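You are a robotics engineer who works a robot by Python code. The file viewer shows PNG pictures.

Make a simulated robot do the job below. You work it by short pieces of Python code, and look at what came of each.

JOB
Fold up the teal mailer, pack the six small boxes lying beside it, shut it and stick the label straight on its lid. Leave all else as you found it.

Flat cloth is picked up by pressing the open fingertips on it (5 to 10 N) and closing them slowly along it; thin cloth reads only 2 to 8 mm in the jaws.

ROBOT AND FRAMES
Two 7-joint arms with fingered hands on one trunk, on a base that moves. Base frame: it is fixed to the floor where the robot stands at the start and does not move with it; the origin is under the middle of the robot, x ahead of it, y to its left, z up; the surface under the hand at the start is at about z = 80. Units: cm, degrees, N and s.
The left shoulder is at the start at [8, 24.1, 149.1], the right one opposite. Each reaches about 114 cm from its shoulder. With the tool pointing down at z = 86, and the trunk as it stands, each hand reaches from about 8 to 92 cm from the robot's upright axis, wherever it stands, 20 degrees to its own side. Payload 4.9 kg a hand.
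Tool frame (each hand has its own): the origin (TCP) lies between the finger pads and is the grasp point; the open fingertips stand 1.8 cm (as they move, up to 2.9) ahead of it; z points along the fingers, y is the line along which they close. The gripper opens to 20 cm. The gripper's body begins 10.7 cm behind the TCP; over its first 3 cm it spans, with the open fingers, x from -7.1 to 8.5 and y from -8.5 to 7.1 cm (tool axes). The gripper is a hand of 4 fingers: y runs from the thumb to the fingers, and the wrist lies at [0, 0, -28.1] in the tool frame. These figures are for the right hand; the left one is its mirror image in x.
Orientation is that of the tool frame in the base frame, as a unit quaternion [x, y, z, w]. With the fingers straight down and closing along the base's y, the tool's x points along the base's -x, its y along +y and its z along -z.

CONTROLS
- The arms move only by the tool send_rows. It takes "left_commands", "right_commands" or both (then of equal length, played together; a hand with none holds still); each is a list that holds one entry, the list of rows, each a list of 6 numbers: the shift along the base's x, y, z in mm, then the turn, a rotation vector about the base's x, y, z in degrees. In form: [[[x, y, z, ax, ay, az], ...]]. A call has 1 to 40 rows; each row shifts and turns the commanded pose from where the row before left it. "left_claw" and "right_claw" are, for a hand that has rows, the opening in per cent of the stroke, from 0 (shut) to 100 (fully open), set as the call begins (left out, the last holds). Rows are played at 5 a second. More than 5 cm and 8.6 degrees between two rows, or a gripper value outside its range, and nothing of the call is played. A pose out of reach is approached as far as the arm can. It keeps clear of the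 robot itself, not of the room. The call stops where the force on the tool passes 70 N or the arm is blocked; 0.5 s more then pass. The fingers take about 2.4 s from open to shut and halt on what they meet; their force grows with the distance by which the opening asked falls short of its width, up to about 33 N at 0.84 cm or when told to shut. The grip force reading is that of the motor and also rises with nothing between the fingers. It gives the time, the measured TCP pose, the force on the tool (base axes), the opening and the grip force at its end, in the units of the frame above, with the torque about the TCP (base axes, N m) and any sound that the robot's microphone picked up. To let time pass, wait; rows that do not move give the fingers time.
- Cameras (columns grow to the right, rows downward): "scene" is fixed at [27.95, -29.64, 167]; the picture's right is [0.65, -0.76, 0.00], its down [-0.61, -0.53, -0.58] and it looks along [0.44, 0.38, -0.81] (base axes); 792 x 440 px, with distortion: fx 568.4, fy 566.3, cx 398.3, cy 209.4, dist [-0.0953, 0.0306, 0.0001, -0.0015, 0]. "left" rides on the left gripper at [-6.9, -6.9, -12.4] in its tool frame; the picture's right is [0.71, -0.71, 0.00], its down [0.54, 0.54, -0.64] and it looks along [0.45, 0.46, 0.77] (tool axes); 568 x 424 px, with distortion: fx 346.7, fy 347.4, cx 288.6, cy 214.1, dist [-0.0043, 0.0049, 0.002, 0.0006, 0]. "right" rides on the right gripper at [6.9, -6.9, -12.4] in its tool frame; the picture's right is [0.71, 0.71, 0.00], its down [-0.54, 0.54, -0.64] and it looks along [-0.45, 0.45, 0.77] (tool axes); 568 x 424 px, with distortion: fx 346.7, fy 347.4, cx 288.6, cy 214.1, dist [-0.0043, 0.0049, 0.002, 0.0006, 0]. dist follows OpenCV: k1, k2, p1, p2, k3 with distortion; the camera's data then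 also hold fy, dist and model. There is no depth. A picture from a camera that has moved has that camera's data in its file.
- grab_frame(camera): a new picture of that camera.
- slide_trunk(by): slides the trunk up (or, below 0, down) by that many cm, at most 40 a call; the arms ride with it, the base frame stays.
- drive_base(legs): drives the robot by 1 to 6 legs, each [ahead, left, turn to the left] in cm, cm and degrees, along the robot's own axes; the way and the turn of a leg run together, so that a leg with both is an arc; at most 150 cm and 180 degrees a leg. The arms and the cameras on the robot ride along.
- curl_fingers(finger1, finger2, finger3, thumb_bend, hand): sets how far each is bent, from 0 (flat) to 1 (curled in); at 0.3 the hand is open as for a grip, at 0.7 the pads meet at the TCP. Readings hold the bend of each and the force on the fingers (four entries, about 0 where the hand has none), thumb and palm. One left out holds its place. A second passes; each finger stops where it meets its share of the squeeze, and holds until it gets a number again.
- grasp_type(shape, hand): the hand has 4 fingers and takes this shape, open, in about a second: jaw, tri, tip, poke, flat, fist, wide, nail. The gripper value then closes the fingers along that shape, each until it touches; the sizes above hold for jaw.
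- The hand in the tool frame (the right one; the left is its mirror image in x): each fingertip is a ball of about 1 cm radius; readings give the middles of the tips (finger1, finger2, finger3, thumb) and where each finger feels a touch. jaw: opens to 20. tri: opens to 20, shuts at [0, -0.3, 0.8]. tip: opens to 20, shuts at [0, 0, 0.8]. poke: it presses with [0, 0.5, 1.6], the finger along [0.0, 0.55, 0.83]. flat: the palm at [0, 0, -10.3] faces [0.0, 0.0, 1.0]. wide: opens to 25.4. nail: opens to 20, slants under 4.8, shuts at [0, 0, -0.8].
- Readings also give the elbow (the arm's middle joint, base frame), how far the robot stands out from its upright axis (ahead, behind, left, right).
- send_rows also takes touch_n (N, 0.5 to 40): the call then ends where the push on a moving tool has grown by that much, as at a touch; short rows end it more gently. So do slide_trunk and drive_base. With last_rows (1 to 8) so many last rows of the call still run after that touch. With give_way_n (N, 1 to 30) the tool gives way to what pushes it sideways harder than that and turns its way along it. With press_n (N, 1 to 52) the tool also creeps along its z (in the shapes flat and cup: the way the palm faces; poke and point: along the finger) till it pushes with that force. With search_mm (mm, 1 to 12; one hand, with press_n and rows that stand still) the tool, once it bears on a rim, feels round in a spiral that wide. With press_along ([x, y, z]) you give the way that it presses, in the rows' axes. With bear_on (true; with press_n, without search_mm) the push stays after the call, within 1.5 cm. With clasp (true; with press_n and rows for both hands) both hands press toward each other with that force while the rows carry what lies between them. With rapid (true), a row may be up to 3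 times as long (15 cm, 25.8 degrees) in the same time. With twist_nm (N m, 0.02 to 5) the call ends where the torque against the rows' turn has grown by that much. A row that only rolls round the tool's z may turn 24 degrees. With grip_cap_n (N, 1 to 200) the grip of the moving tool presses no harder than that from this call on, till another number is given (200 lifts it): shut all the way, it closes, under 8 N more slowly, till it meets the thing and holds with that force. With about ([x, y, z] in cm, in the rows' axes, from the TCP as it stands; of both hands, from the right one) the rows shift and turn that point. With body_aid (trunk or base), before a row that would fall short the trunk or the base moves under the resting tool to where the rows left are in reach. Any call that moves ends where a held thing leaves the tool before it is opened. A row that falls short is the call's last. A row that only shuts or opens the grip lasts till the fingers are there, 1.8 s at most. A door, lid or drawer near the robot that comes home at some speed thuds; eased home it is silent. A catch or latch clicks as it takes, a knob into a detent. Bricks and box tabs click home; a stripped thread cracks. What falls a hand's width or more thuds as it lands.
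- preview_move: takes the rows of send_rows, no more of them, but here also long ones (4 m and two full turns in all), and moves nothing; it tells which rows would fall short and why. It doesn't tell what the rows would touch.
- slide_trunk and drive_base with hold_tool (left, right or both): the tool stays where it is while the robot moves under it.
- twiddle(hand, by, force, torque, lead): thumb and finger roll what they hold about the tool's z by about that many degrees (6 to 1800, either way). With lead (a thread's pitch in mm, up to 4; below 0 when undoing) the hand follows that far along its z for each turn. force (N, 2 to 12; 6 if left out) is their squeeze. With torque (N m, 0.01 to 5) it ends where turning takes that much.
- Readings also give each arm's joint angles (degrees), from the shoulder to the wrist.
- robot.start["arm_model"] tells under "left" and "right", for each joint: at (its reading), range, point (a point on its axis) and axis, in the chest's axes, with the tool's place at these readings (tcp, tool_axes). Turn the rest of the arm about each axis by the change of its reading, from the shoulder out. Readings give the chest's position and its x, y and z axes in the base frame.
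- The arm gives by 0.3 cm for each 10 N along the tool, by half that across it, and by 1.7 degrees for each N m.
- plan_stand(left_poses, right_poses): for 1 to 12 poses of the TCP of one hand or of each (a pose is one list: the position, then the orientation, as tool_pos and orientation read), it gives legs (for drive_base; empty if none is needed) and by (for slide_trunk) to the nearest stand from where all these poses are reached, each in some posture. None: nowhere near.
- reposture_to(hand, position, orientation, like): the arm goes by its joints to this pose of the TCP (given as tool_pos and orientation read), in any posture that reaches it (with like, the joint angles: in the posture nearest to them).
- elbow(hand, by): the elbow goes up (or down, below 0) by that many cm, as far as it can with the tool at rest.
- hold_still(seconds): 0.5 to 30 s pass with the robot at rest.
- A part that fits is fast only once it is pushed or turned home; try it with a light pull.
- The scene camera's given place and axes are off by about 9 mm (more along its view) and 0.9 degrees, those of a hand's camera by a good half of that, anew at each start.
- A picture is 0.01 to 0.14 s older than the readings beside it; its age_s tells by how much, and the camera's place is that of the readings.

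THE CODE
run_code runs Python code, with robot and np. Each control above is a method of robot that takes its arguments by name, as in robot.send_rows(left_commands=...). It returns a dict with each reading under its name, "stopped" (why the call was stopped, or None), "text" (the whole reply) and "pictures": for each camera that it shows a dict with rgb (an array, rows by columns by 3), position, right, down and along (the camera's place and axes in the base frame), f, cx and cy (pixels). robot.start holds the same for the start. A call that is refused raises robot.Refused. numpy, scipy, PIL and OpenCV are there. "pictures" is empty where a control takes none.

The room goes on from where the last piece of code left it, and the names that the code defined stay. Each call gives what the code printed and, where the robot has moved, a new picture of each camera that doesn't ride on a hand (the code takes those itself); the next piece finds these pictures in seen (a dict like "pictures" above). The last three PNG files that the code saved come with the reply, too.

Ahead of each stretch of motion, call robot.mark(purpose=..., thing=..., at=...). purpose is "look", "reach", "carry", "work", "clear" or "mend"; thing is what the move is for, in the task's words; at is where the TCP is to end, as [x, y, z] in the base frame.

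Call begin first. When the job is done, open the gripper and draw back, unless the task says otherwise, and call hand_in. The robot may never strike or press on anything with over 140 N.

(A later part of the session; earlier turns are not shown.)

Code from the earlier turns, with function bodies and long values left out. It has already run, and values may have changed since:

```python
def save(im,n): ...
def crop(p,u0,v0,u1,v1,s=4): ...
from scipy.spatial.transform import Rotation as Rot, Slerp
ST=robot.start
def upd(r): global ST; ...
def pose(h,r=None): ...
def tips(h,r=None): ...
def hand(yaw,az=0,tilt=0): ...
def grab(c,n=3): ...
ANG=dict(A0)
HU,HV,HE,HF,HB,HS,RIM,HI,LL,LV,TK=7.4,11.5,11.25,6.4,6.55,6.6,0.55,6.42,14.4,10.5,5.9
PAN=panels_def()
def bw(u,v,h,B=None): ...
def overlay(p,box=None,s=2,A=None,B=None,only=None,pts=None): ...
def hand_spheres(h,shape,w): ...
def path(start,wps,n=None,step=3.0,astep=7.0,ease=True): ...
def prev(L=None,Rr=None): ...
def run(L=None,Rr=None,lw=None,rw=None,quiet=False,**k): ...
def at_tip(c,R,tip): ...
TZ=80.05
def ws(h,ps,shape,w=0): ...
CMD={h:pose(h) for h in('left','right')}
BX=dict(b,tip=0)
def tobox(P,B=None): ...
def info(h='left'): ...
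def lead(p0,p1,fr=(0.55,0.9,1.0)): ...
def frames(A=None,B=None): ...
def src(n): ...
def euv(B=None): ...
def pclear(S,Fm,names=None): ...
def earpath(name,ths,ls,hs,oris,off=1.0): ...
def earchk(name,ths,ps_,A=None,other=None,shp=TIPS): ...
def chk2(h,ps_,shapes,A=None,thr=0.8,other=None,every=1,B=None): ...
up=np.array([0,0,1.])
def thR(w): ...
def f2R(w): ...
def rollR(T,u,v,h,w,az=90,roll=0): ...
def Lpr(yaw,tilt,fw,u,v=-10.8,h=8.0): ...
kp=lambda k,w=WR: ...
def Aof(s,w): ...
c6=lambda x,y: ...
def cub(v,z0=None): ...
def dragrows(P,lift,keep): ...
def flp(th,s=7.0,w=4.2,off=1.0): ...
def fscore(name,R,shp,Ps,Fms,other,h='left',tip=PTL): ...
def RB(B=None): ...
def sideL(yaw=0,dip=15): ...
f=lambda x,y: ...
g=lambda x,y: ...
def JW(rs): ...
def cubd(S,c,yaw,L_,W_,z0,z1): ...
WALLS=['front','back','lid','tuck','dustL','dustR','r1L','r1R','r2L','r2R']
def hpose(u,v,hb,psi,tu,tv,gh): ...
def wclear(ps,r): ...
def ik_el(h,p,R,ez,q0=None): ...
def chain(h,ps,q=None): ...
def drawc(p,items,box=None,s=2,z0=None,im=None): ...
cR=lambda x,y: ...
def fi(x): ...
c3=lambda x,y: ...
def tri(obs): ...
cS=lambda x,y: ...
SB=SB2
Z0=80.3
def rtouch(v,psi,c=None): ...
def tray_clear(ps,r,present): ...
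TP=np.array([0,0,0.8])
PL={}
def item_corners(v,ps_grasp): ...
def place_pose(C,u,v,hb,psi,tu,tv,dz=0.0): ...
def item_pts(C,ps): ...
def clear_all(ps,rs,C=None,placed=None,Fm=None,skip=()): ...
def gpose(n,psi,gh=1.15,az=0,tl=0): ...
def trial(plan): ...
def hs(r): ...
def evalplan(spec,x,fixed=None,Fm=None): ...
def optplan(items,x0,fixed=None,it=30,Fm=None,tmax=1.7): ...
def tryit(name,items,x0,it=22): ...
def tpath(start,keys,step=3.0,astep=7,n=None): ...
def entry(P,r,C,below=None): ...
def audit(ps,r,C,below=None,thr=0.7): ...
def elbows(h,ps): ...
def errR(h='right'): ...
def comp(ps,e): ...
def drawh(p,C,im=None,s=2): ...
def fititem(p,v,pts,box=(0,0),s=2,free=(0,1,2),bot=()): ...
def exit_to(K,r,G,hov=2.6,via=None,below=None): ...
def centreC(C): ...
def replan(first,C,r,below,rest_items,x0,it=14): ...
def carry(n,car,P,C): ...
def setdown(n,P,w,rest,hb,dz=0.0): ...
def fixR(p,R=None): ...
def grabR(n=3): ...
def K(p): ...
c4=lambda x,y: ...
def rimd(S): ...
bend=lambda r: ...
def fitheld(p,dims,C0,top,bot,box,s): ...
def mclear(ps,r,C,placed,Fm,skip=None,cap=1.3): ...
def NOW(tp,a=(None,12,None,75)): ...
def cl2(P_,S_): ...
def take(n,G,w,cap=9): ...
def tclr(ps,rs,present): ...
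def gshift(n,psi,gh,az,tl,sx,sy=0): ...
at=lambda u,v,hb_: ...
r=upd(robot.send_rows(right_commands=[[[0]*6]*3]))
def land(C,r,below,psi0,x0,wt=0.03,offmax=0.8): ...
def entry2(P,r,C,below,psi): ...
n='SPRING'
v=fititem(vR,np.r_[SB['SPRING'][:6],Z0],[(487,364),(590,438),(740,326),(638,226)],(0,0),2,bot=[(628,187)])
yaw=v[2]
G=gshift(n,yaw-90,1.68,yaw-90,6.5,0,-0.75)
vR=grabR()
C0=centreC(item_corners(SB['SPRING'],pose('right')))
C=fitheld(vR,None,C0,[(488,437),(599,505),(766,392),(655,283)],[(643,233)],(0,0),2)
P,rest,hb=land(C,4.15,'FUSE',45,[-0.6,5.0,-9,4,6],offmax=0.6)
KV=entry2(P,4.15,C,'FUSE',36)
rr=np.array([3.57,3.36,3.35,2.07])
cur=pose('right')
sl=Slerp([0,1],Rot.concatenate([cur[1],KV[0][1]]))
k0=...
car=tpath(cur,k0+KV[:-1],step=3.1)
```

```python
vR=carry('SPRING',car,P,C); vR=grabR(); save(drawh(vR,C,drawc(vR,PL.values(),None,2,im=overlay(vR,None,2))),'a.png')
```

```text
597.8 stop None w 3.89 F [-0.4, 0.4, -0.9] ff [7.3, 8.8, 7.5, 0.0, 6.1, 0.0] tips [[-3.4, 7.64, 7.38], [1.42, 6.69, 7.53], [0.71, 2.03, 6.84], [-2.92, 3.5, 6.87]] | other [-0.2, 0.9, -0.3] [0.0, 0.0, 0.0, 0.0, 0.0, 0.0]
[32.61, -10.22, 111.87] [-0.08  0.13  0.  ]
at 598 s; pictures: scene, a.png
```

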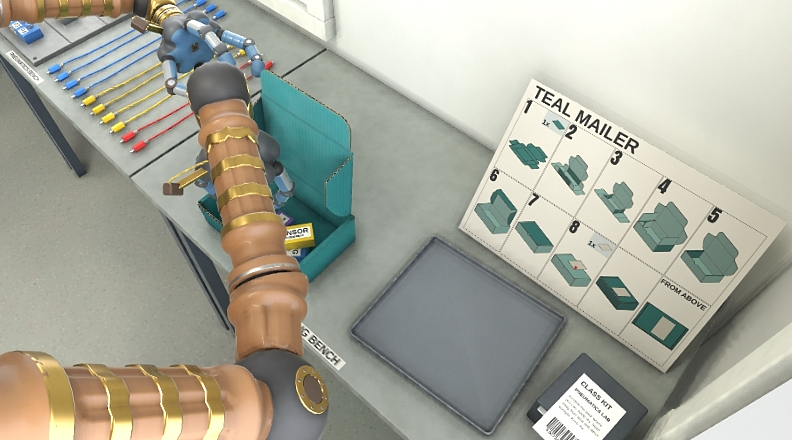

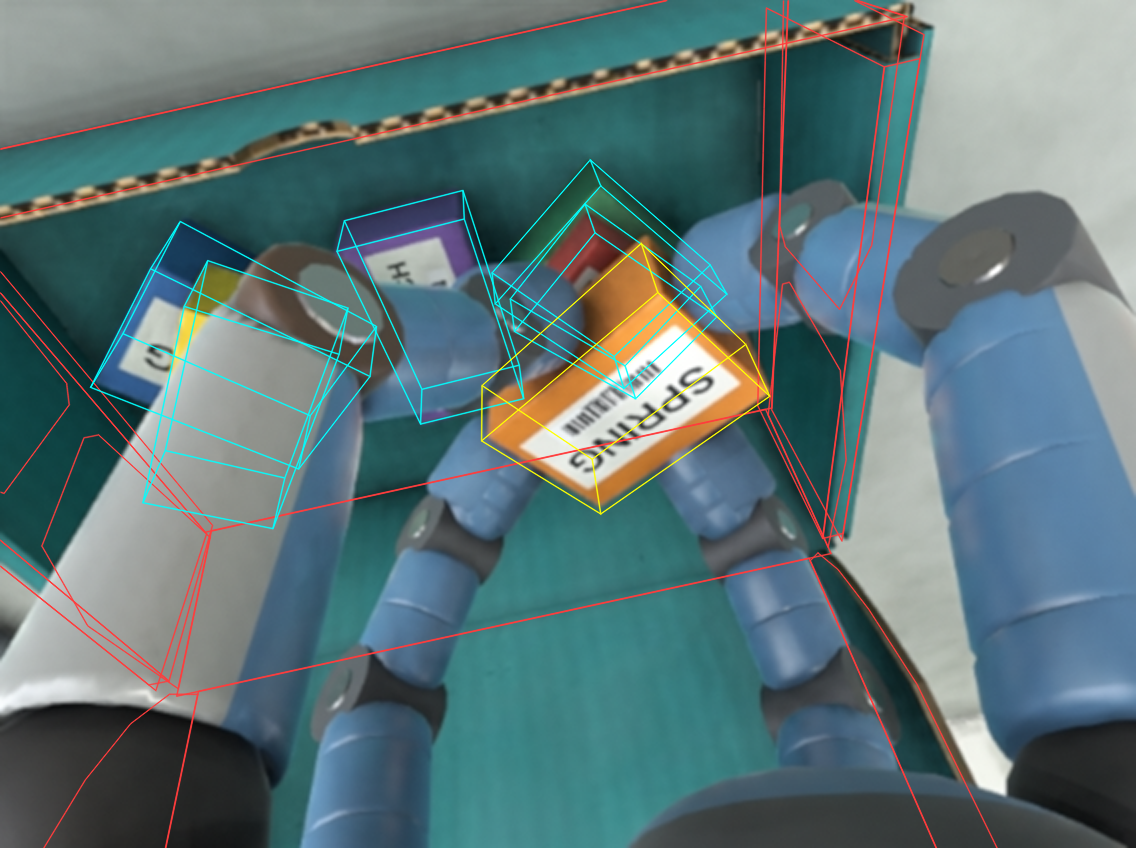

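```python
vR=setdown('SPRING',P,6.4,rest,hb,dz=0.1); print(ST['right_fingertips'],ST.get('right_touch'))
```

```text
598.8 stop None w 3.92 F [0.3, -0.2, 7.7] ff [7.7, 9.3, 9.6, 0.0, 7.2, 0.0] tips [[-3.33, 7.6, 6.05], [1.5, 6.8, 6.14], [0.83, 1.97, 5.56], [-2.93, 3.62, 5.61]] | other [-0.2, 0.0, 0.7] [0.0, 0.0, 0.0, 0.0, 0.0, 0.0]
[-0.11  0.04  0.26]
too much force, not opening
[[3.56, 0.11, 0.72], [0.04, 3.52, 0.85], [-3.46, 0.08, 0.7], [0.11, -1.96, 0.63]] [[2.82, 0.11, 0.7], [-0.12, 2.84, 0.67], [-2.53, 0.05, 0.78], [0.02, -1.36, 0.75]]
at 599 s; pictures: scene
```

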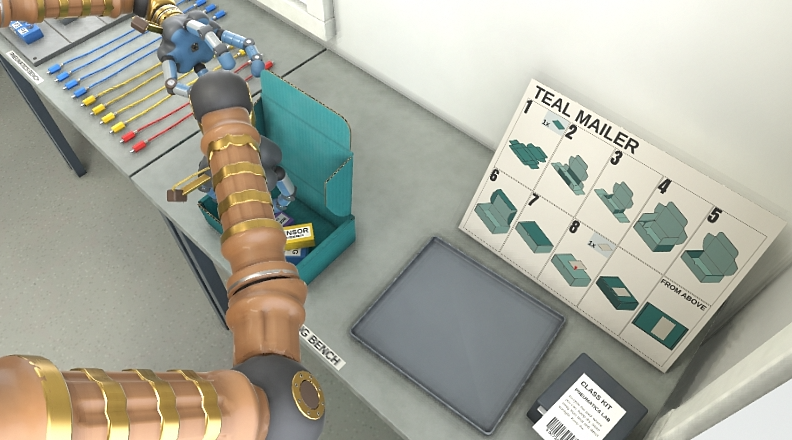

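```python
robot.mark(purpose='clear',thing='SPRING box',at=[round(float(x),1) for x in pose('right')[0]])
run(None,[(CMD['right'][0]+up*0.2,CMD['right'][1])]*2,rw=6.4,quiet=True); info('right'); print(ST['right_fingertips'],ST.get('right_touch'))
PL['SPRING']=np.r_[rest,SB['SPRING'][3:6],TZ+hb]
vR=grabR(); save(drawc(vR,[PL['SPRING']],None,2,im=overlay(vR,None,2)),'a.png'); save(drawc(vR,[PL['SPRING']],(190,80,420,290),4),'b.png')
```

```text
599.7 stop None w 4.45 F [0.1, 0.4, 1.0] ff [0.0, 0.0, 0.1, 0.1, 0.0, 0.0] tips [[-3.52, 7.68, 5.86], [1.79, 6.69, 5.95], [0.97, 1.6, 5.33], [-3.04, 3.15, 5.42]] | other [-0.7, 0.5, -0.4] [0.1, 0.1, 0.1, 0.0, 0.0, 0.0]
[[3.96, 0.07, 0.84], [0.0, 3.75, 0.96], [-3.62, 0.03, 0.81], [0.02, -2.26, 0.67]] None
at 600 s; pictures: scene, a.png, b.png
```

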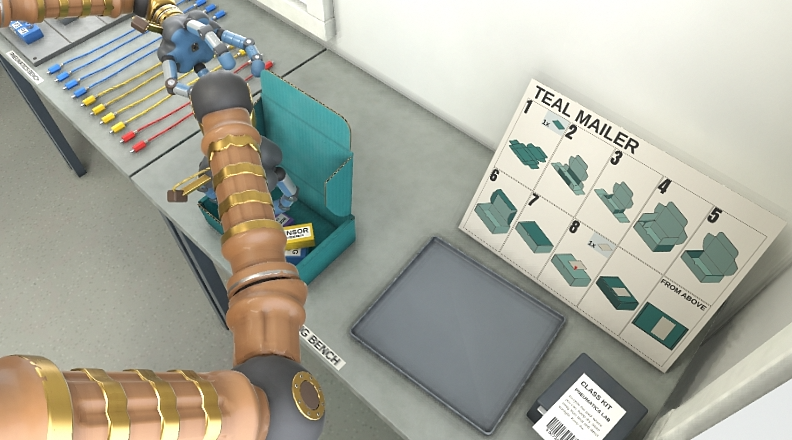

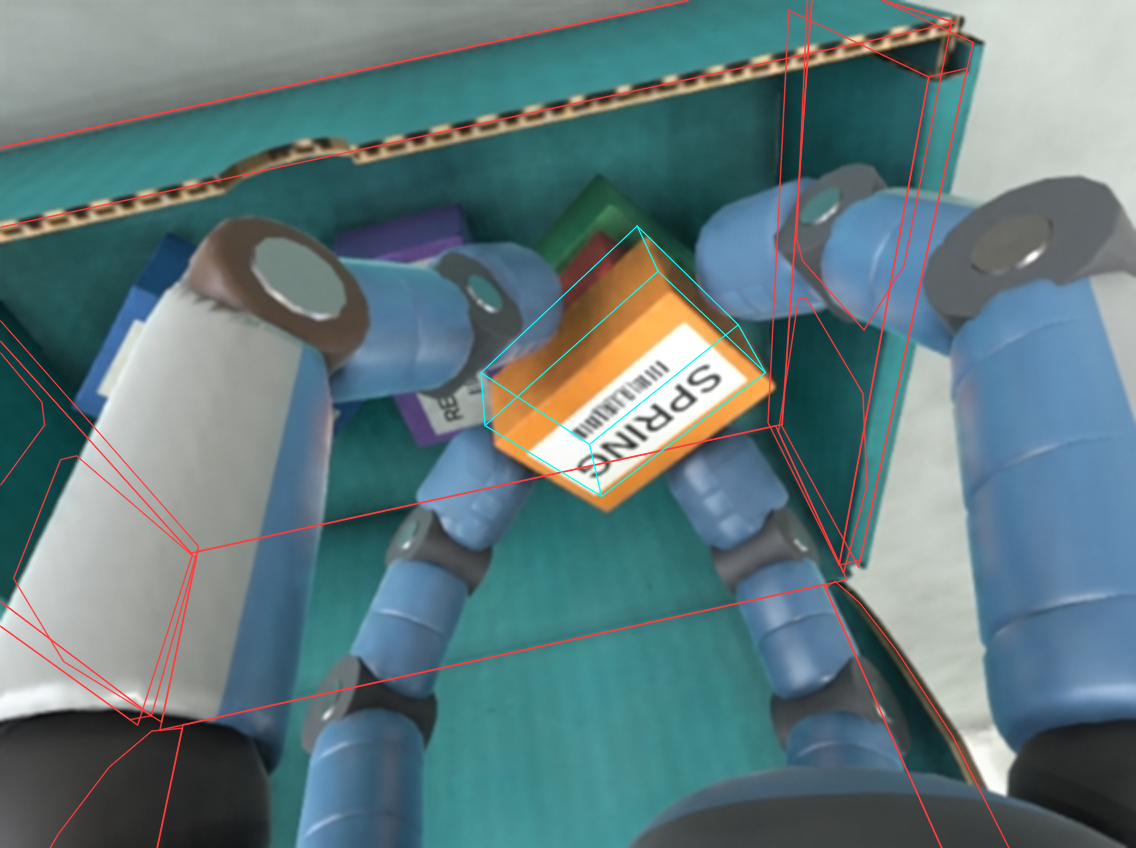

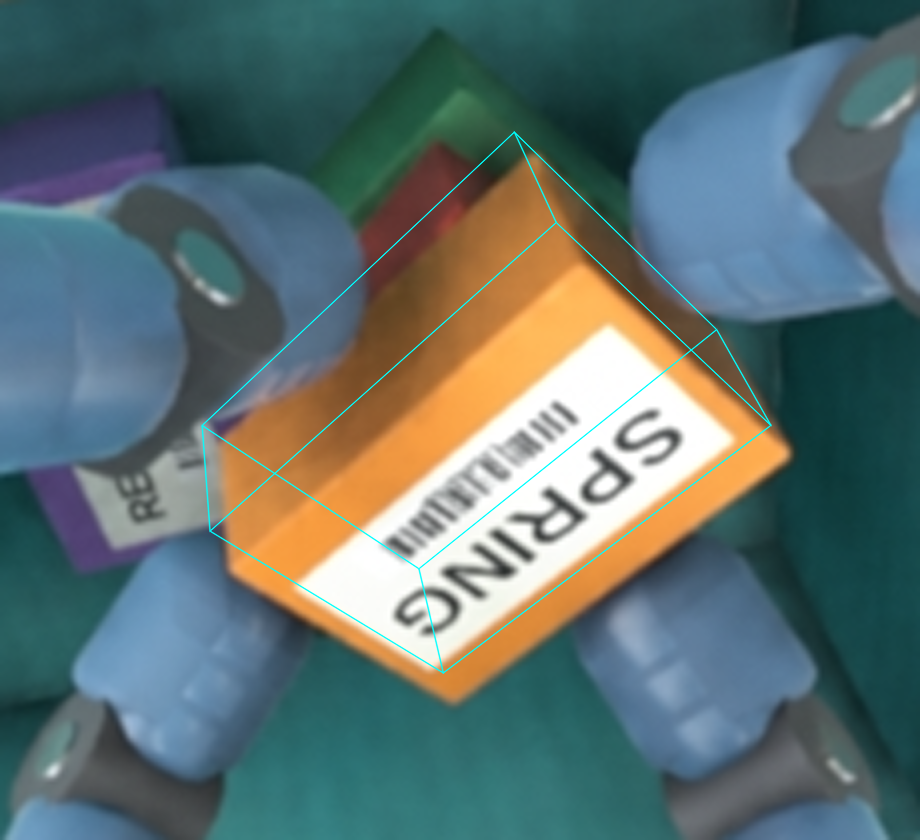

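```python
vR=grabR(); im=crop(vR,190,80,420,290,4); save(im,'a.png')
v=fititem(vR,PL['SPRING'],[(230,570),(455,705),(792,455),(583,262)],(190,80),4,free=(0,1,2,5,6),bot=[(532,156),(222,452)]); print('top h',v[6]+v[5]-TZ)
v2=fititem(vR,PL['SPRING'],[(230,570),(455,705),(792,455),(583,262)],(190,80),4,free=(0,1,2,3,4,5),bot=[(532,156),(222,452)]); print('top h',v2[6]+v2[5]-TZ)
print(PAN if not isinstance(PAN,dict) else {k:(np.round(v,2).tolist() if not callable(v) else v) for k,v in PAN.items()} if False else list(PAN.keys()))
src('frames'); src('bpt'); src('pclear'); print(HU,HV)
```

```text
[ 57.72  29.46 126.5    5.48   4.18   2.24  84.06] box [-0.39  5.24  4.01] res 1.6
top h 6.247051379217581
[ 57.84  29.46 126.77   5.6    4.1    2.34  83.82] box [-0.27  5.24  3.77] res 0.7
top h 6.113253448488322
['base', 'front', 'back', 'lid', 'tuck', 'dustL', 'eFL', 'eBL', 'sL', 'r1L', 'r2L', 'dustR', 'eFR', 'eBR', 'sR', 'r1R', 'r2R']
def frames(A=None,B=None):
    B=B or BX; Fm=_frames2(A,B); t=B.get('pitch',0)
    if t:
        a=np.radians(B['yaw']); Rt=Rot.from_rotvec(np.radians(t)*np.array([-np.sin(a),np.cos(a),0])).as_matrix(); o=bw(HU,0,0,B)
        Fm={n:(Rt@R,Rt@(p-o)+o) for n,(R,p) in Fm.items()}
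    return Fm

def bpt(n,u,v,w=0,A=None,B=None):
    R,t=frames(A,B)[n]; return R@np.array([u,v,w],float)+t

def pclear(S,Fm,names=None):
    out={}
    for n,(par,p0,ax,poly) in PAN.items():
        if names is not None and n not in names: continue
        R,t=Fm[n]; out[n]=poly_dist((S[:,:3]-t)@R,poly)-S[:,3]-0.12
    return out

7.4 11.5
at 600 s; pictures: a.png
```

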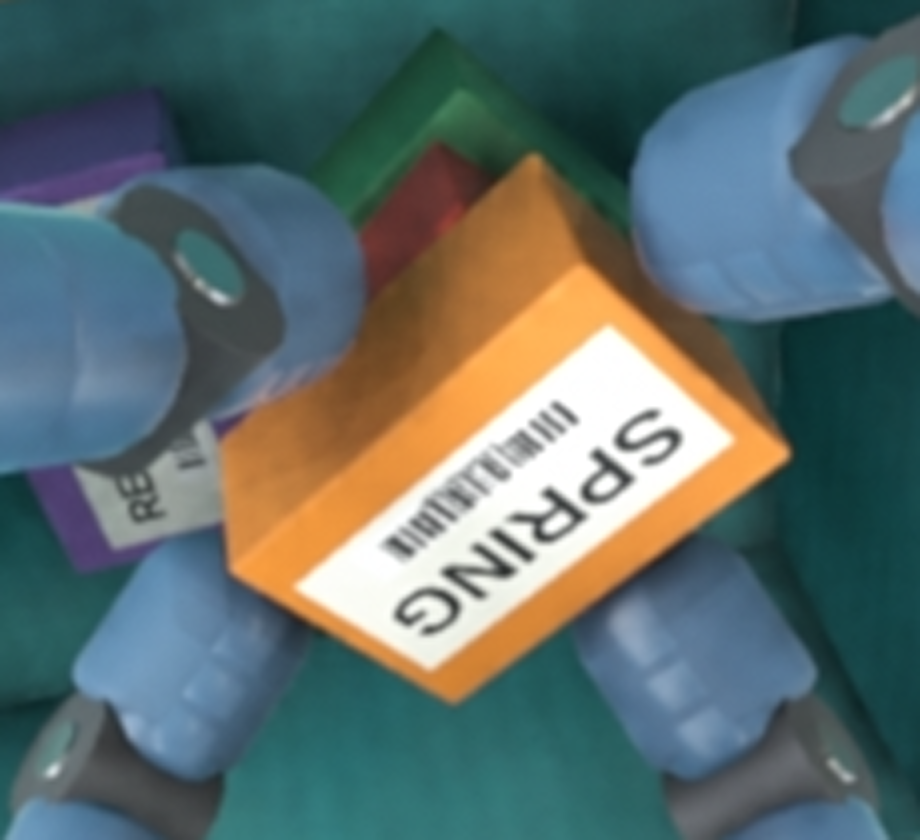

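```python
for k,v_ in PAN.items(): print(k,v_[0],np.round(v_[1],2),np.round(v_[2],2),np.round(v_[3],1).tolist())
r=robot.grab_frame(camera='right'); print({k:v for k,v in r.items() if k not in('pictures','text')})
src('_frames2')
```

```text
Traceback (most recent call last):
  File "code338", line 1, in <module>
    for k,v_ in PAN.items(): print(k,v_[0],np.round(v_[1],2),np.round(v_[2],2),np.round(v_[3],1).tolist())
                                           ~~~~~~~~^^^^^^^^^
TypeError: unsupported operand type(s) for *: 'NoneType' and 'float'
at 600 s; pictures: none, as the robot has not moved
```

```python
for k,v_ in PAN.items(): print(k,v_[0],v_[1],v_[2],np.round(v_[3],1).tolist())
r=robot.grab_frame(camera='right'); print({k:v for k,v in r.items() if k not in('pictures','text')})
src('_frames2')
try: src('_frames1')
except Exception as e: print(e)
Fm=frames()
for k in ('back','lid','tuck','front','sL','r1L','r2L','dustL','dustR'):
    R,t=Fm[k]; print(k,tobox(np.c_[PAN[k][3],np.zeros(len(PAN[k][3]))]@R.T+t).round(2).tolist())
```

```text
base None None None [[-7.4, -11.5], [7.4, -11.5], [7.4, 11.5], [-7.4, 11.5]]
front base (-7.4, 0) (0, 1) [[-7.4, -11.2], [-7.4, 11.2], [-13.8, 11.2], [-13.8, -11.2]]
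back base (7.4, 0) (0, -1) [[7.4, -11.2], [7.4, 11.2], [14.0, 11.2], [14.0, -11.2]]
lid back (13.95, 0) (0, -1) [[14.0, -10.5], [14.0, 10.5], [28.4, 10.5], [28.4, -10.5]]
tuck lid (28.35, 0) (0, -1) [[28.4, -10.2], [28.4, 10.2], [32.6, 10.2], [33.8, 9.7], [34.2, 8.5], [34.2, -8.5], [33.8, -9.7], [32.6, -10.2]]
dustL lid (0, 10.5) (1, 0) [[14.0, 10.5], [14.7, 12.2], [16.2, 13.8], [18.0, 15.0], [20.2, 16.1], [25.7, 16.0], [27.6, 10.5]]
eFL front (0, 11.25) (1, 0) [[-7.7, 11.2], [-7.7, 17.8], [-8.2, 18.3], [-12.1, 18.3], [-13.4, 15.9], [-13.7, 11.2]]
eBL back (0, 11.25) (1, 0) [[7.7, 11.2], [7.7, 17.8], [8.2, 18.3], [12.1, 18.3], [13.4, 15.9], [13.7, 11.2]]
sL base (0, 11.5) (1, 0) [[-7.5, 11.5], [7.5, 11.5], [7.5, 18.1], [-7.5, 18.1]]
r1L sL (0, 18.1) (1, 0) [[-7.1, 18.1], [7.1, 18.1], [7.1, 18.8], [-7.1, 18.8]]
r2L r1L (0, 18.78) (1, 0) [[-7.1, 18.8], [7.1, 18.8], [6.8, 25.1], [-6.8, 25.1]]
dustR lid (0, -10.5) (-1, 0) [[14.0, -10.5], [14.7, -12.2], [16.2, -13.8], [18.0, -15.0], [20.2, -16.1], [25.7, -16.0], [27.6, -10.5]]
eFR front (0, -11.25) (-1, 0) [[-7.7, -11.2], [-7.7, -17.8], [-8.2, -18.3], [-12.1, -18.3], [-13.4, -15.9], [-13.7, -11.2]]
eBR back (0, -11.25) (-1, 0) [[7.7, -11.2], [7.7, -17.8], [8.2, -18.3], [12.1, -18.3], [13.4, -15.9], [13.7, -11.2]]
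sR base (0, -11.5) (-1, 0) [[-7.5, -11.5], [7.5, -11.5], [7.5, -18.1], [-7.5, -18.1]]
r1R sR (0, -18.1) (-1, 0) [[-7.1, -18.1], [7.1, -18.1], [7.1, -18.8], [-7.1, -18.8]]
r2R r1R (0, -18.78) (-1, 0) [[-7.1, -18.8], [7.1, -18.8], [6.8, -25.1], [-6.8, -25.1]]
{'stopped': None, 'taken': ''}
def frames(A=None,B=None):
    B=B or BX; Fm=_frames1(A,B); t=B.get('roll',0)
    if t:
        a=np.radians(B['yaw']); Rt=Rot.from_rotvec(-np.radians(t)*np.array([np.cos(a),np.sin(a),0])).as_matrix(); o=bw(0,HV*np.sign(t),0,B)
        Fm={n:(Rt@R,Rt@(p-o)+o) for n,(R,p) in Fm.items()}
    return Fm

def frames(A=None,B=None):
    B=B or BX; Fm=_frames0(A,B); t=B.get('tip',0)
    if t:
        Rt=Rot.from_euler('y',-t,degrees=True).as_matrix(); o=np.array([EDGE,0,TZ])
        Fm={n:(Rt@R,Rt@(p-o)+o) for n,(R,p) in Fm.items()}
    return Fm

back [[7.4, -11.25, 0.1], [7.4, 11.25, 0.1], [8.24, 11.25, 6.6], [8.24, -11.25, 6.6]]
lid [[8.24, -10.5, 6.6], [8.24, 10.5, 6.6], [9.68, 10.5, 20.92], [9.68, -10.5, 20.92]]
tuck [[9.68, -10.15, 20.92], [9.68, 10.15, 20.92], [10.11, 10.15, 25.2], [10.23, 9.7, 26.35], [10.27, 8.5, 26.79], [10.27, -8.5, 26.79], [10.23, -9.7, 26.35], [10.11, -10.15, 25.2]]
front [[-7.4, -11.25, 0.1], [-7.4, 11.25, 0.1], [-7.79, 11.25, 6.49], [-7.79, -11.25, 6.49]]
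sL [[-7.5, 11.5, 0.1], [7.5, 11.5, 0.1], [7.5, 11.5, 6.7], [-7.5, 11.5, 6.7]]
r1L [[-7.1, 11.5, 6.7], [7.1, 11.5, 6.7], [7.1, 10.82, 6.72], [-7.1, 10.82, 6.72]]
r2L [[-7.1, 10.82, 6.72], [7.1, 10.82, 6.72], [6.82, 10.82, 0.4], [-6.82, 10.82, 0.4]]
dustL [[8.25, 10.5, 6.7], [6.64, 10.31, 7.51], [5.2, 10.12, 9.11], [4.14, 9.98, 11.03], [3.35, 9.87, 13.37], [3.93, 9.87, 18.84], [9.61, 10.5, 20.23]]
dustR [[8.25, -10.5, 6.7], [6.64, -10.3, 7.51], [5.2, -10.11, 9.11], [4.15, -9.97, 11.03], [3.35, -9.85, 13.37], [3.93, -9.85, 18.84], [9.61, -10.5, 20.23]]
at 600 s; pictures: none, as the robot has not moved
```

```python
PL['SPRING']=v2.copy(); PL['SPRING'][5]=2.4
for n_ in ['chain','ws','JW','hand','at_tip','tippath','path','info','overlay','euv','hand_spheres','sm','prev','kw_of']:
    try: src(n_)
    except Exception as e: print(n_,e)
print(ANG,BX,WALLS)
print([ (j['range']) for j in robot.start['arm_model']['right']['joints']] if 'joints' in robot.start['arm_model']['right'] else robot.start['arm_model']['right'])
print(np.round(hand_spheres('right',JW([5.2]*4),0)[0],2), hand_spheres('right',JW([5.2]*4),0)[1])
```

```text
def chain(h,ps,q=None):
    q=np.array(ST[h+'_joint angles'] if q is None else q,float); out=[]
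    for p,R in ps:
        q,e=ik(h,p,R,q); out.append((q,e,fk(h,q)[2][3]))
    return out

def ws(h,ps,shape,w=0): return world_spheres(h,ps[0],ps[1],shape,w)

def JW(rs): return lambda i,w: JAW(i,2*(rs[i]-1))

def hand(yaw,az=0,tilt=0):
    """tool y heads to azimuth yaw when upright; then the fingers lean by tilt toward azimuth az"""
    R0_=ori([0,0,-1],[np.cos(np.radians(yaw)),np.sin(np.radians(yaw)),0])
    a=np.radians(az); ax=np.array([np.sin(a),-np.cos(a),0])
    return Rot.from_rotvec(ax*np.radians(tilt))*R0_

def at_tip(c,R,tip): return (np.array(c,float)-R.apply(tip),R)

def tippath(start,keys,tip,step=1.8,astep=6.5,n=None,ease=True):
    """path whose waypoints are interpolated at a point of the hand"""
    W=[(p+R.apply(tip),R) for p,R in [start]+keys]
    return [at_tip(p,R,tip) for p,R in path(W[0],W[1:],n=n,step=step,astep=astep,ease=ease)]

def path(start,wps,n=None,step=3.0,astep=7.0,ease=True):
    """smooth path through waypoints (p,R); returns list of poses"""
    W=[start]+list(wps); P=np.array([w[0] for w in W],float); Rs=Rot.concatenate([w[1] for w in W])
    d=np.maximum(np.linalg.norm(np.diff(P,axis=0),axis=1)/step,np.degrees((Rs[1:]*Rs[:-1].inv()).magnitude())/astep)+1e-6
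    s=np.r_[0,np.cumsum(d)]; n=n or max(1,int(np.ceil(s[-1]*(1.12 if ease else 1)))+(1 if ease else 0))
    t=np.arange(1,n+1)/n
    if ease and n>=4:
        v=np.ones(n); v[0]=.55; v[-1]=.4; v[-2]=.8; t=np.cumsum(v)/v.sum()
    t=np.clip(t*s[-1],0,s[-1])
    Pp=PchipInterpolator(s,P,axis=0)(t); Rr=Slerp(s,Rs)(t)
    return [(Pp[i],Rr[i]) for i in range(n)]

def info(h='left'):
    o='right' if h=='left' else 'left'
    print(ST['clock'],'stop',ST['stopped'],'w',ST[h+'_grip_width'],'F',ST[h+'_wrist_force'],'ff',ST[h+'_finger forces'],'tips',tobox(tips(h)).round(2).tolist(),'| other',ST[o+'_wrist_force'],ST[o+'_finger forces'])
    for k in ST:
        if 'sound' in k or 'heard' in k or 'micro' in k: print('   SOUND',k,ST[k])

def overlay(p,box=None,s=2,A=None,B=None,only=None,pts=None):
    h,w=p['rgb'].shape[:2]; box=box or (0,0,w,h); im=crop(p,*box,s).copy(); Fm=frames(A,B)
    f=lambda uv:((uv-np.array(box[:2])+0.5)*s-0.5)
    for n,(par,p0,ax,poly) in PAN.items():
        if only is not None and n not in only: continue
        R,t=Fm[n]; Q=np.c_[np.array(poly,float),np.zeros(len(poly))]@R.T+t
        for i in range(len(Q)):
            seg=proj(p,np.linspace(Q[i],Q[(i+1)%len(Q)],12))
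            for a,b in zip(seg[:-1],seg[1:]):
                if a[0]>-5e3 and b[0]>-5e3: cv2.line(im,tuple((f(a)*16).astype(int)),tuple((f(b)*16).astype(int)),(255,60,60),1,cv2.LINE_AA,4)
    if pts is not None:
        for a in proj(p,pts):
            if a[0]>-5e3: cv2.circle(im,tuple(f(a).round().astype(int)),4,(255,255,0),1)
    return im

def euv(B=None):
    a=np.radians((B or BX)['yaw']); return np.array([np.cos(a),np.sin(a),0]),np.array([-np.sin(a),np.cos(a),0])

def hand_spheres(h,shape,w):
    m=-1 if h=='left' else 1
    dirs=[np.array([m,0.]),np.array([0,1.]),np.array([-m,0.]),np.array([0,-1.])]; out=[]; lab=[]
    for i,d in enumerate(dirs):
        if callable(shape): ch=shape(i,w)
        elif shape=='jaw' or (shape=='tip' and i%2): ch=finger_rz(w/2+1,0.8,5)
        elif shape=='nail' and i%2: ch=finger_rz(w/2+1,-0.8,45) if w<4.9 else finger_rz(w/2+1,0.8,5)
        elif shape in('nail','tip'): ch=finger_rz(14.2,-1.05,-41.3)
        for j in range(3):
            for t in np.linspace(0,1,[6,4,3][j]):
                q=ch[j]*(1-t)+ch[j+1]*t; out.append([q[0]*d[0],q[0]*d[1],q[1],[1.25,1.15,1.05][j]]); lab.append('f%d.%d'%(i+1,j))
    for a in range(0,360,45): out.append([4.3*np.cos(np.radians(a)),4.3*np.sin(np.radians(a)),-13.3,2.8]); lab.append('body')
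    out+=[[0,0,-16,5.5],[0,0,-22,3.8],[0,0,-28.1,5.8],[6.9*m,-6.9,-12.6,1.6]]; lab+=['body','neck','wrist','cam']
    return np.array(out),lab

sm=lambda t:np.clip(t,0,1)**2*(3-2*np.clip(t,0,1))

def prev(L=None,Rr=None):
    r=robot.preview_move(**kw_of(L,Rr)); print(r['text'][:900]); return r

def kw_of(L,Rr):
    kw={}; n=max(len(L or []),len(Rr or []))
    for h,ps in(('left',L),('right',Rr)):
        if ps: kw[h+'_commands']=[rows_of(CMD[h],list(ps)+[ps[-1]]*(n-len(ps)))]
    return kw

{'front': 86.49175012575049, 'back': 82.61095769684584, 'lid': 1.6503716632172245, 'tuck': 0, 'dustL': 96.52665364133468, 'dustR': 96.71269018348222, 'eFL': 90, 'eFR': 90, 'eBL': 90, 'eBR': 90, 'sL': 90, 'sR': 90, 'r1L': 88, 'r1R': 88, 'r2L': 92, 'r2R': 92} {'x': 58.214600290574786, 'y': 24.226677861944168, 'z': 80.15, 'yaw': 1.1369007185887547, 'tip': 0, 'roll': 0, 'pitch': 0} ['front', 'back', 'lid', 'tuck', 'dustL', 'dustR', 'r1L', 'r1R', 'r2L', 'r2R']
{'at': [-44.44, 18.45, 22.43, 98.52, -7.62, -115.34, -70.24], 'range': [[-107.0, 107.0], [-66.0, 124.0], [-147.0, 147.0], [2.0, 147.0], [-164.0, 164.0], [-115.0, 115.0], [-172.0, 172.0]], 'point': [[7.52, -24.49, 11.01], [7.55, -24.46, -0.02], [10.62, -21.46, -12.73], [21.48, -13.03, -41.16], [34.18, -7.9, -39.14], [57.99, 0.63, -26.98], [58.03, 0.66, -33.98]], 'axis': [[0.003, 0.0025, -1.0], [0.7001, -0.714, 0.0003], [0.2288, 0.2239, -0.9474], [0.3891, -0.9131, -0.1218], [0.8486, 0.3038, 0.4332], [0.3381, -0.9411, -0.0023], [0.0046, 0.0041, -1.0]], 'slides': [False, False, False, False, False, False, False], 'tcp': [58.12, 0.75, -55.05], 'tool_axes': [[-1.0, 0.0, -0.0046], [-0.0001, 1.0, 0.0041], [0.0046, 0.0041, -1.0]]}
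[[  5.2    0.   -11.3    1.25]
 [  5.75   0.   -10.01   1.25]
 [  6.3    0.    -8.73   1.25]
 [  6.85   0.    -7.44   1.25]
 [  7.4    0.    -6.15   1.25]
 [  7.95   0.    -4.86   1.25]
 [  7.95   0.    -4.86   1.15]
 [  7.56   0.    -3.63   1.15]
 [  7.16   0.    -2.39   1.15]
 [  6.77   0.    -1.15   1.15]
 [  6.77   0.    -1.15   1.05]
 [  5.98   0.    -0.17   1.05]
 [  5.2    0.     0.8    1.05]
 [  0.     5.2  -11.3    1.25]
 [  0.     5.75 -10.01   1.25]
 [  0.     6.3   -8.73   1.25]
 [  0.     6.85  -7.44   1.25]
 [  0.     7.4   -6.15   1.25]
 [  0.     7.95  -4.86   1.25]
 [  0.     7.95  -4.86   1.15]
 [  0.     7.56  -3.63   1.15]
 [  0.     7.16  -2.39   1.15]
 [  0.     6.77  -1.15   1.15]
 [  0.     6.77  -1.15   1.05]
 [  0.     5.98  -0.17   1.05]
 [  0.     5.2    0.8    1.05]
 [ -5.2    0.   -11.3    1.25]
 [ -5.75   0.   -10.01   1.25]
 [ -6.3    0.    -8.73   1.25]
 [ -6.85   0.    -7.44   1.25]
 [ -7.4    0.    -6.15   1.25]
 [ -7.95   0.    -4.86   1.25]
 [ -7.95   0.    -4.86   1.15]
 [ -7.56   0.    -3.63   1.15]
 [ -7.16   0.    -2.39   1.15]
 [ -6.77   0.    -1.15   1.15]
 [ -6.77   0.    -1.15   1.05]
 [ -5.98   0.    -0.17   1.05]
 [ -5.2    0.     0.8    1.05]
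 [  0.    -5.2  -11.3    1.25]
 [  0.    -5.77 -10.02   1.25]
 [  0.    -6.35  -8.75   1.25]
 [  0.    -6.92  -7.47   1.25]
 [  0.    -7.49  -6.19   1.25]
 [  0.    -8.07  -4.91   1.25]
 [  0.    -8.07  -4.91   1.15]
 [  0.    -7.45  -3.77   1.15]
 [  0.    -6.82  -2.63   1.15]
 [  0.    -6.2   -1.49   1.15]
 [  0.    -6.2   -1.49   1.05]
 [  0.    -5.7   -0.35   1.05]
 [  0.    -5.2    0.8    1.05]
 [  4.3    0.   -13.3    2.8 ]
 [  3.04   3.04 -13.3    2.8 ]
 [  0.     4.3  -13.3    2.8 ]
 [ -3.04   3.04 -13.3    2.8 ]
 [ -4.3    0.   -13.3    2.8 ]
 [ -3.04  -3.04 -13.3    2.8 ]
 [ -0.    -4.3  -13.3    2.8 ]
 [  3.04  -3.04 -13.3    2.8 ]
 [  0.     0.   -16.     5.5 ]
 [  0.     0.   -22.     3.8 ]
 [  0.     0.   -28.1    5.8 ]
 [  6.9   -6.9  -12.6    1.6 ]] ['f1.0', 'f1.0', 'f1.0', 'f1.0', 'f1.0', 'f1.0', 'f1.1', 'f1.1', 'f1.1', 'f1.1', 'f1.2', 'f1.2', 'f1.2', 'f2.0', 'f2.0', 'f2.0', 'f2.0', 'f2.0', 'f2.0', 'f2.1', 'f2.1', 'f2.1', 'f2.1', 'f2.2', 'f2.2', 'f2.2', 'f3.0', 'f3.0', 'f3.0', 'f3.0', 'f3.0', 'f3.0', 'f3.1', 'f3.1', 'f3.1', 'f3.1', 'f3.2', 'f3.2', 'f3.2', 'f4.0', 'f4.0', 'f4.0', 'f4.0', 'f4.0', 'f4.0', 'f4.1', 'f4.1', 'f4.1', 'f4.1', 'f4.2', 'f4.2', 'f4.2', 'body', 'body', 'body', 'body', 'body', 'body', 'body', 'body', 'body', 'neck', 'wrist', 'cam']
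at 600 s; pictures: none, as the robot has not moved
```

```python
def holdL(u,v,h,dip,r,B=None):
    "pose with the middle between the two upper fingertips (thumb, finger1) at (u,v,h)"
    eu,ev=euv(B); d=np.radians(dip); z=-np.cos(d)*ev-np.sin(d)*up; n=-np.sin(d)*ev+np.cos(d)*up
    R=Rot.from_matrix(np.c_[-(n+eu)/2**.5,-(n-eu)/2**.5,z]); return at_tip(bw(u,v,h,B),R,np.array([-r/2,-r/2,0.8]))
lv=lambda a:np.array([-np.cos(np.radians(a)),np.sin(np.radians(a))]); nv=lambda a:np.array([np.sin(np.radians(a)),np.cos(np.radians(a))])
hinge=lambda back:np.array([7.4+6.55*np.cos(np.radians(back)),0.1+6.55*np.sin(np.radians(back))])
edgeF=lambda front:np.array([-7.4-6.4*np.cos(np.radians(front)),0.1+6.4*np.sin(np.radians(front))])
def thumbc(back,al,be,d,off=1.0): return hinge(back)+14.4*lv(al)+d*lv(al-be)+off*nv(al-be)
def angs(back,al,be,front=None): A=dict(ANG); A.update(back=back,lid=180-back-al,tuck=be); A['front']=front or ANG['front']; return A
def al_on_edge(back,front,be):
    from scipy.optimize import brentq
    E=edgeF(front)+[-0.12,0]; return brentq(lambda a:(hinge(back)+14.4*lv(a)-E)@nv(a-be)-0.13,-10,40)
RT=6.5; V0=0.3
def poseR(c,tilt,v0=None,r=None): return at_tip(bw(c[0],V0 if v0 is None else v0,c[1]),hand(BX['yaw'],BX['yaw'],tilt),np.array([0,-(r or RT),0.8]))
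PLh=holdL(0,11.85,7.62,24,4.1); SL,lab=ws('left',PLh,JW([4.1]*4))
print('L low',(SL[:,2]-SL[:,3]-TZ).min().round(2),lab[(SL[:,2]-SL[:,3]).argmin()],PLh[0]); c_=chain('left',path(pose('left'),[PLh])); print(c_[-1])
for al in (95,70,45,25,10,0):
    d=pclear(SL,frames(angs(90,al,0)),['lid','tuck','dustL','sL','r1L','front','back']); print(al,{k+':'+lab[x.argmin()]:round(x.min(),2) for k,x in d.items() if x.min()<1})
for be in (0,15,30,45,60,70,78,84,88,92):
    row=[]
    for bk,fr in((93,86.5),(82.6,86.5),(82.6,93),(84,89)):
        al=al_on_edge(bk,fr,be); s=(edgeF(fr)-hinge(bk)-14.4*lv(al))@lv(al-be); row.append((round(al,1),round(s,1),thumbc(bk,al,be,4.5-be/100*0.8).round(1).tolist()))
    print(be,row)
for tl in (0,10,15,20,25):
    Pq=poseR([13.2,25],tl); c_=chain('right',path(pose('right'),[poseR([-8,26],tl),Pq])); print(tl,Pq[0].round(1),c_[-1][0].round(0),round(c_[-1][1],2),c_[-1][2].round(0))
```

```text
L low 0.74 f2.1 [57.94 37.98 85.35]
(array([  69.33,   48.29, -112.73,   73.77,  128.43,  -58.51,   26.15]), np.float64(6.397877634584154e-05), array([ 23.67,  74.6 , 118.23]))
95 {'sL:f4.2': np.float64(-0.19), 'r1L:f4.2': np.float64(-0.19)}
70 {'dustL:f1.2': np.float64(0.63), 'sL:f4.2': np.float64(-0.19), 'r1L:f4.2': np.float64(-0.19)}
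45 {'dustL:f1.2': np.float64(0.46), 'sL:f4.2': np.float64(-0.19), 'r1L:f4.2': np.float64(-0.19)}
25 {'lid:f1.2': np.float64(0.52), 'dustL:f1.2': np.float64(0.29), 'sL:f4.2': np.float64(-0.19), 'r1L:f4.2': np.float64(-0.19)}
10 {'lid:f1.2': np.float64(0.19), 'dustL:f1.2': np.float64(0.19), 'sL:f4.2': np.float64(-0.19), 'r1L:f4.2': np.float64(-0.19)}
0 {'lid:f4.2': np.float64(0.49), 'dustL:f4.2': np.float64(0.49), 'sL:f4.2': np.float64(-0.19), 'r1L:f4.2': np.float64(-0.19)}
0 [(-0.1, np.float64(0.4), [-11.8, 7.6]), (0.1, np.float64(1.6), [-10.7, 7.6]), (0.1, np.float64(0.9), [-10.7, 7.6]), (0.1, np.float64(1.2), [-10.8, 7.6])]
15 [(0.5, np.float64(0.5), [-11.8, 6.6]), (1.8, np.float64(1.7), [-10.6, 7.0]), (1.1, np.float64(1.0), [-10.6, 6.8]), (1.4, np.float64(1.3), [-10.8, 6.9])]
30 [(1.2, np.float64(0.6), [-11.6, 5.8]), (3.7, np.float64(1.9), [-10.4, 6.5]), (2.3, np.float64(1.1), [-10.4, 6.1]), (2.8, np.float64(1.5), [-10.5, 6.3])]
45 [(2.2, np.float64(0.8), [-11.0, 5.1]), (6.1, np.float64(2.4), [-9.9, 6.3]), (4.0, np.float64(1.4), [-9.9, 5.6]), (4.8, np.float64(1.8), [-10.1, 5.9])]
60 [(3.9, np.float64(1.2), [-10.4, 4.8]), (9.8, np.float64(3.1), [-9.3, 6.6]), (6.5, np.float64(2.0), [-9.3, 5.6]), (7.8, np.float64(2.5), [-9.4, 6.0])]
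70 [(5.9, np.float64(1.7), [-9.9, 5.0]), (13.6, np.float64(4.0), [-8.8, 7.2]), (9.3, np.float64(2.7), [-8.8, 6.0]), (11.1, np.float64(3.2), [-8.9, 6.5])]
78 [(8.6, np.float64(2.4), [-9.5, 5.5]), (17.9, np.float64(5.1), [-8.3, 8.2]), (12.9, np.float64(3.5), [-8.3, 6.7]), (15.0, np.float64(4.2), [-8.5, 7.3])]
84 [(12.0, np.float64(3.2), [-9.2, 6.3]), (22.2, np.float64(6.2), [-7.8, 9.1]), (16.7, np.float64(4.5), [-7.9, 7.6]), (19.0, np.float64(5.2), [-8.1, 8.3])]
88 [(15.1, np.float64(4.0), [-8.9, 7.1]), (25.6, np.float64(7.0), [-7.4, 9.9]), (20.0, np.float64(5.3), [-7.6, 8.4]), (22.4, np.float64(6.1), [-7.7, 9.1])]
92 [(19.1, np.float64(5.0), [-8.6, 8.0]), (29.6, np.float64(8.0), [-6.9, 10.8]), (24.0, np.float64(6.3), [-7.2, 9.4]), (26.4, np.float64(7.1), [-7.3, 10.0])]
0 [ 77.9  24.9 105.8] [  8.  62. -65.  68.  54. -99.  49.] 0.0 [ 49.  -4. 130.]
10 [ 77.7  24.9 107. ] [ 12.  59. -67.  80.  46. -98.  54.] 0.0 [ 47.  -7. 127.]
15 [ 77.5  24.9 107.5] [ 14.  57. -68.  85.  41. -97.  56.] 0.0 [ 47.  -8. 126.]
20 [ 77.2  24.9 108. ] [ 16.  55. -69.  90.  36. -97.  57.] 0.0 [ 46.  -9. 125.]
25 [ 77.   24.9 108.5] [ 17.  53. -70.  95.  30. -96.  58.] 0.0 [ 45. -10. 123.]
at 600 s; pictures: none, as the robot has not moved
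```

```python
cur=pose('right'); R1=hand(BX['yaw']+18,BX['yaw'],3)
kR=[(cur[0]+up*1.2+np.array([0,-0.1,0]),cur[1]),KV[2][:1]+(KV[2][1],),at_tip(bw(-3.4,1.6,13.5),R1,TP)]
psR=tpath(cur,kR,step=1.6,n=9); audit([cur]+psR,4.2,None,None)
print([tobox(k[0]+k[1].apply(TP)).round(1).tolist() for k in psR])
hovL=holdL(0,12.3,8.9,24,4.1); curL=pose('left'); sl=Slerp([0,1],Rot.concatenate([curL[1],hovL[1]]))
psL=path(curL,[(0.35*curL[0]+0.65*hovL[0]+np.array([0,1.6,0.6]),sl(0.7)),hovL],n=9)
def hh(Lp,Rp,rl,rr_):
    A,la=ws('left',Lp,JW([rl]*4)); B_,lb=ws('right',Rp,JW([rr_]*4)); D=np.linalg.norm(A[:,None,:3]-B_[None,:,:3],axis=2)-A[:,None,3]-B_[None,:,3]; i,j=np.unravel_index(D.argmin(),D.shape); return round(D.min(),1),la[i],lb[j]
for a,b in zip(psL,psR):
    S,lab=ws('left',a,JW([5.0]*4)); d=pclear(S,frames()); k=min(d,key=lambda k:d[k].min()); print(k,lab[d[k].argmin()],round(d[k].min(),2),'table',round((S[:,2]-S[:,3]).min()-TZ,1),hh(a,b,5,4.2))
prev(psL,psR);
```

```text
rows 10 tight [(0, -0.03), (0, 0.12), (1, 0.42)]
[[-1.2, 4.4, 6.2], [-1.3, 4.2, 7.3], [-1.8, 3.8, 8.2], [-2.3, 3.2, 9.1], [-2.7, 2.8, 10.1], [-3.0, 2.4, 11.2], [-3.2, 2.0, 12.2], [-3.3, 1.7, 13.1], [-3.4, 1.6, 13.5]]
lid f1.2 7.8 table 8.2 (np.float64(11.1), 'f4.2', 'f2.0')
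lid f1.2 7.38 table 7.5 (np.float64(10.4), 'f4.2', 'f2.0')
dustL f1.2 6.8 table 6.8 (np.float64(9.9), 'f4.2', 'f2.0')
dustL f1.2 6.09 table 6.1 (np.float64(9.3), 'f1.2', 'f2.0')
dustL f1.2 5.29 table 5.3 (np.float64(8.7), 'f1.2', 'f2.0')
dustL f1.2 4.43 table 4.3 (np.float64(7.8), 'f4.2', 'f1.1')
dustL f1.2 3.06 table 3.2 (np.float64(6.2), 'f4.2', 'f1.1')
dustL f1.2 1.66 table 2.1 (np.float64(5.5), 'f4.2', 'f1.1')
dustL f1.2 1.19 table 1.6 (np.float64(5.4), 'f4.2', 'f1.1')
every row is in reach
left fingertips at the last pose, as now bent (base frame): [[61.7, 36.2, 89.9], [61.7, 39.3, 83.0], [53.9, 39.2, 82.9], [54.0, 35.9, 89.9]]
right fingertips at the last pose, as now bent (base frame): [[53.3, 30.0, 93.3], [58.8, 27.0, 93.6], [56.1, 21.6, 93.4], [51.4, 24.5, 93.1]]
at 600 s; pictures: scene
```

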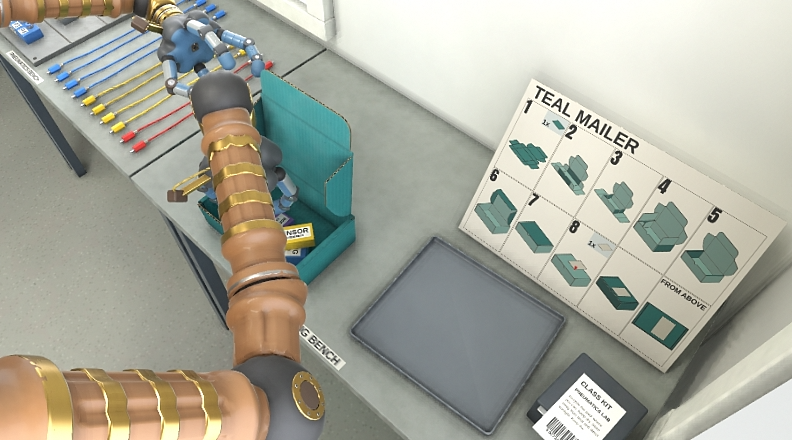

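```python
kR=[(cur[0]+up*1.3+np.array([0.2,0.0,0]),cur[1]),(KV[2][0]+np.array([0.3,0.2,0.3]),KV[2][1]),at_tip(bw(-3.4,1.6,13.5),R1,TP)]
psR=tpath(cur,kR,step=1.6,n=9); psR=[(cur[0]+np.array([0.18,0.05,0.25]),cur[1])]+psR; psL=[lead(curL,psL[0],(0.4,))[0]]+psL
audit([cur]+psR,4.25,None,None)
robot.mark(purpose='reach',thing='teal mailer (steady its left rim)',at=[round(float(x),1) for x in PLh[0]])
r=run(comp(psL,errR('left')),comp(psR,errR()),lw=6.2,rw=6.5,quiet=True); info('left'); info('right'); print(pose('left')[0]-hovL[0],ST['left_elbow'])
vL=grab('left',3); save(drawc(vL,PL.values(),None,2,im=overlay(vL,None,2,pts=tips('left'))),'a.png')
vR=grabR(); save(drawc(vR,PL.values(),None,2,im=overlay(vR,None,2,pts=tips('left'))),'b.png')
```

```text
rows 11 tight [(0, 0.07), (0, 0.18), (1, 0.21), (1, 0.27), (2, 0.58)]
603.0 stop None w 6.16 F [-0.8, 0.2, 0.5] ff [0.0, 0.0, 0.1, 0.0, 0.1, 0.0] tips [[2.61, 12.14, 8.98], [2.53, 14.43, 3.77], [-3.11, 14.51, 3.79], [-3.21, 12.17, 9.04]] | other [0.9, 0.0, -0.3] [0.0, 0.0, 0.0, 0.0, 0.1, 0.0]
603.0 stop None w 6.51 F [0.9, 0.0, -0.3] ff [0.0, 0.0, 0.0, 0.0, 0.1, 0.0] tips [[-4.82, 5.78, 13.41], [0.44, 3.01, 13.54], [-2.33, -2.27, 13.47], [-7.55, 0.46, 13.21]] | other [-0.8, 0.2, 0.5] [0.0, 0.0, 0.1, 0.0, 0.1, 0.0]
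[-0.27 -0.18  0.1 ] [22.6, 75.53, 118.58]
at 603 s; pictures: scene, a.png, b.png
```

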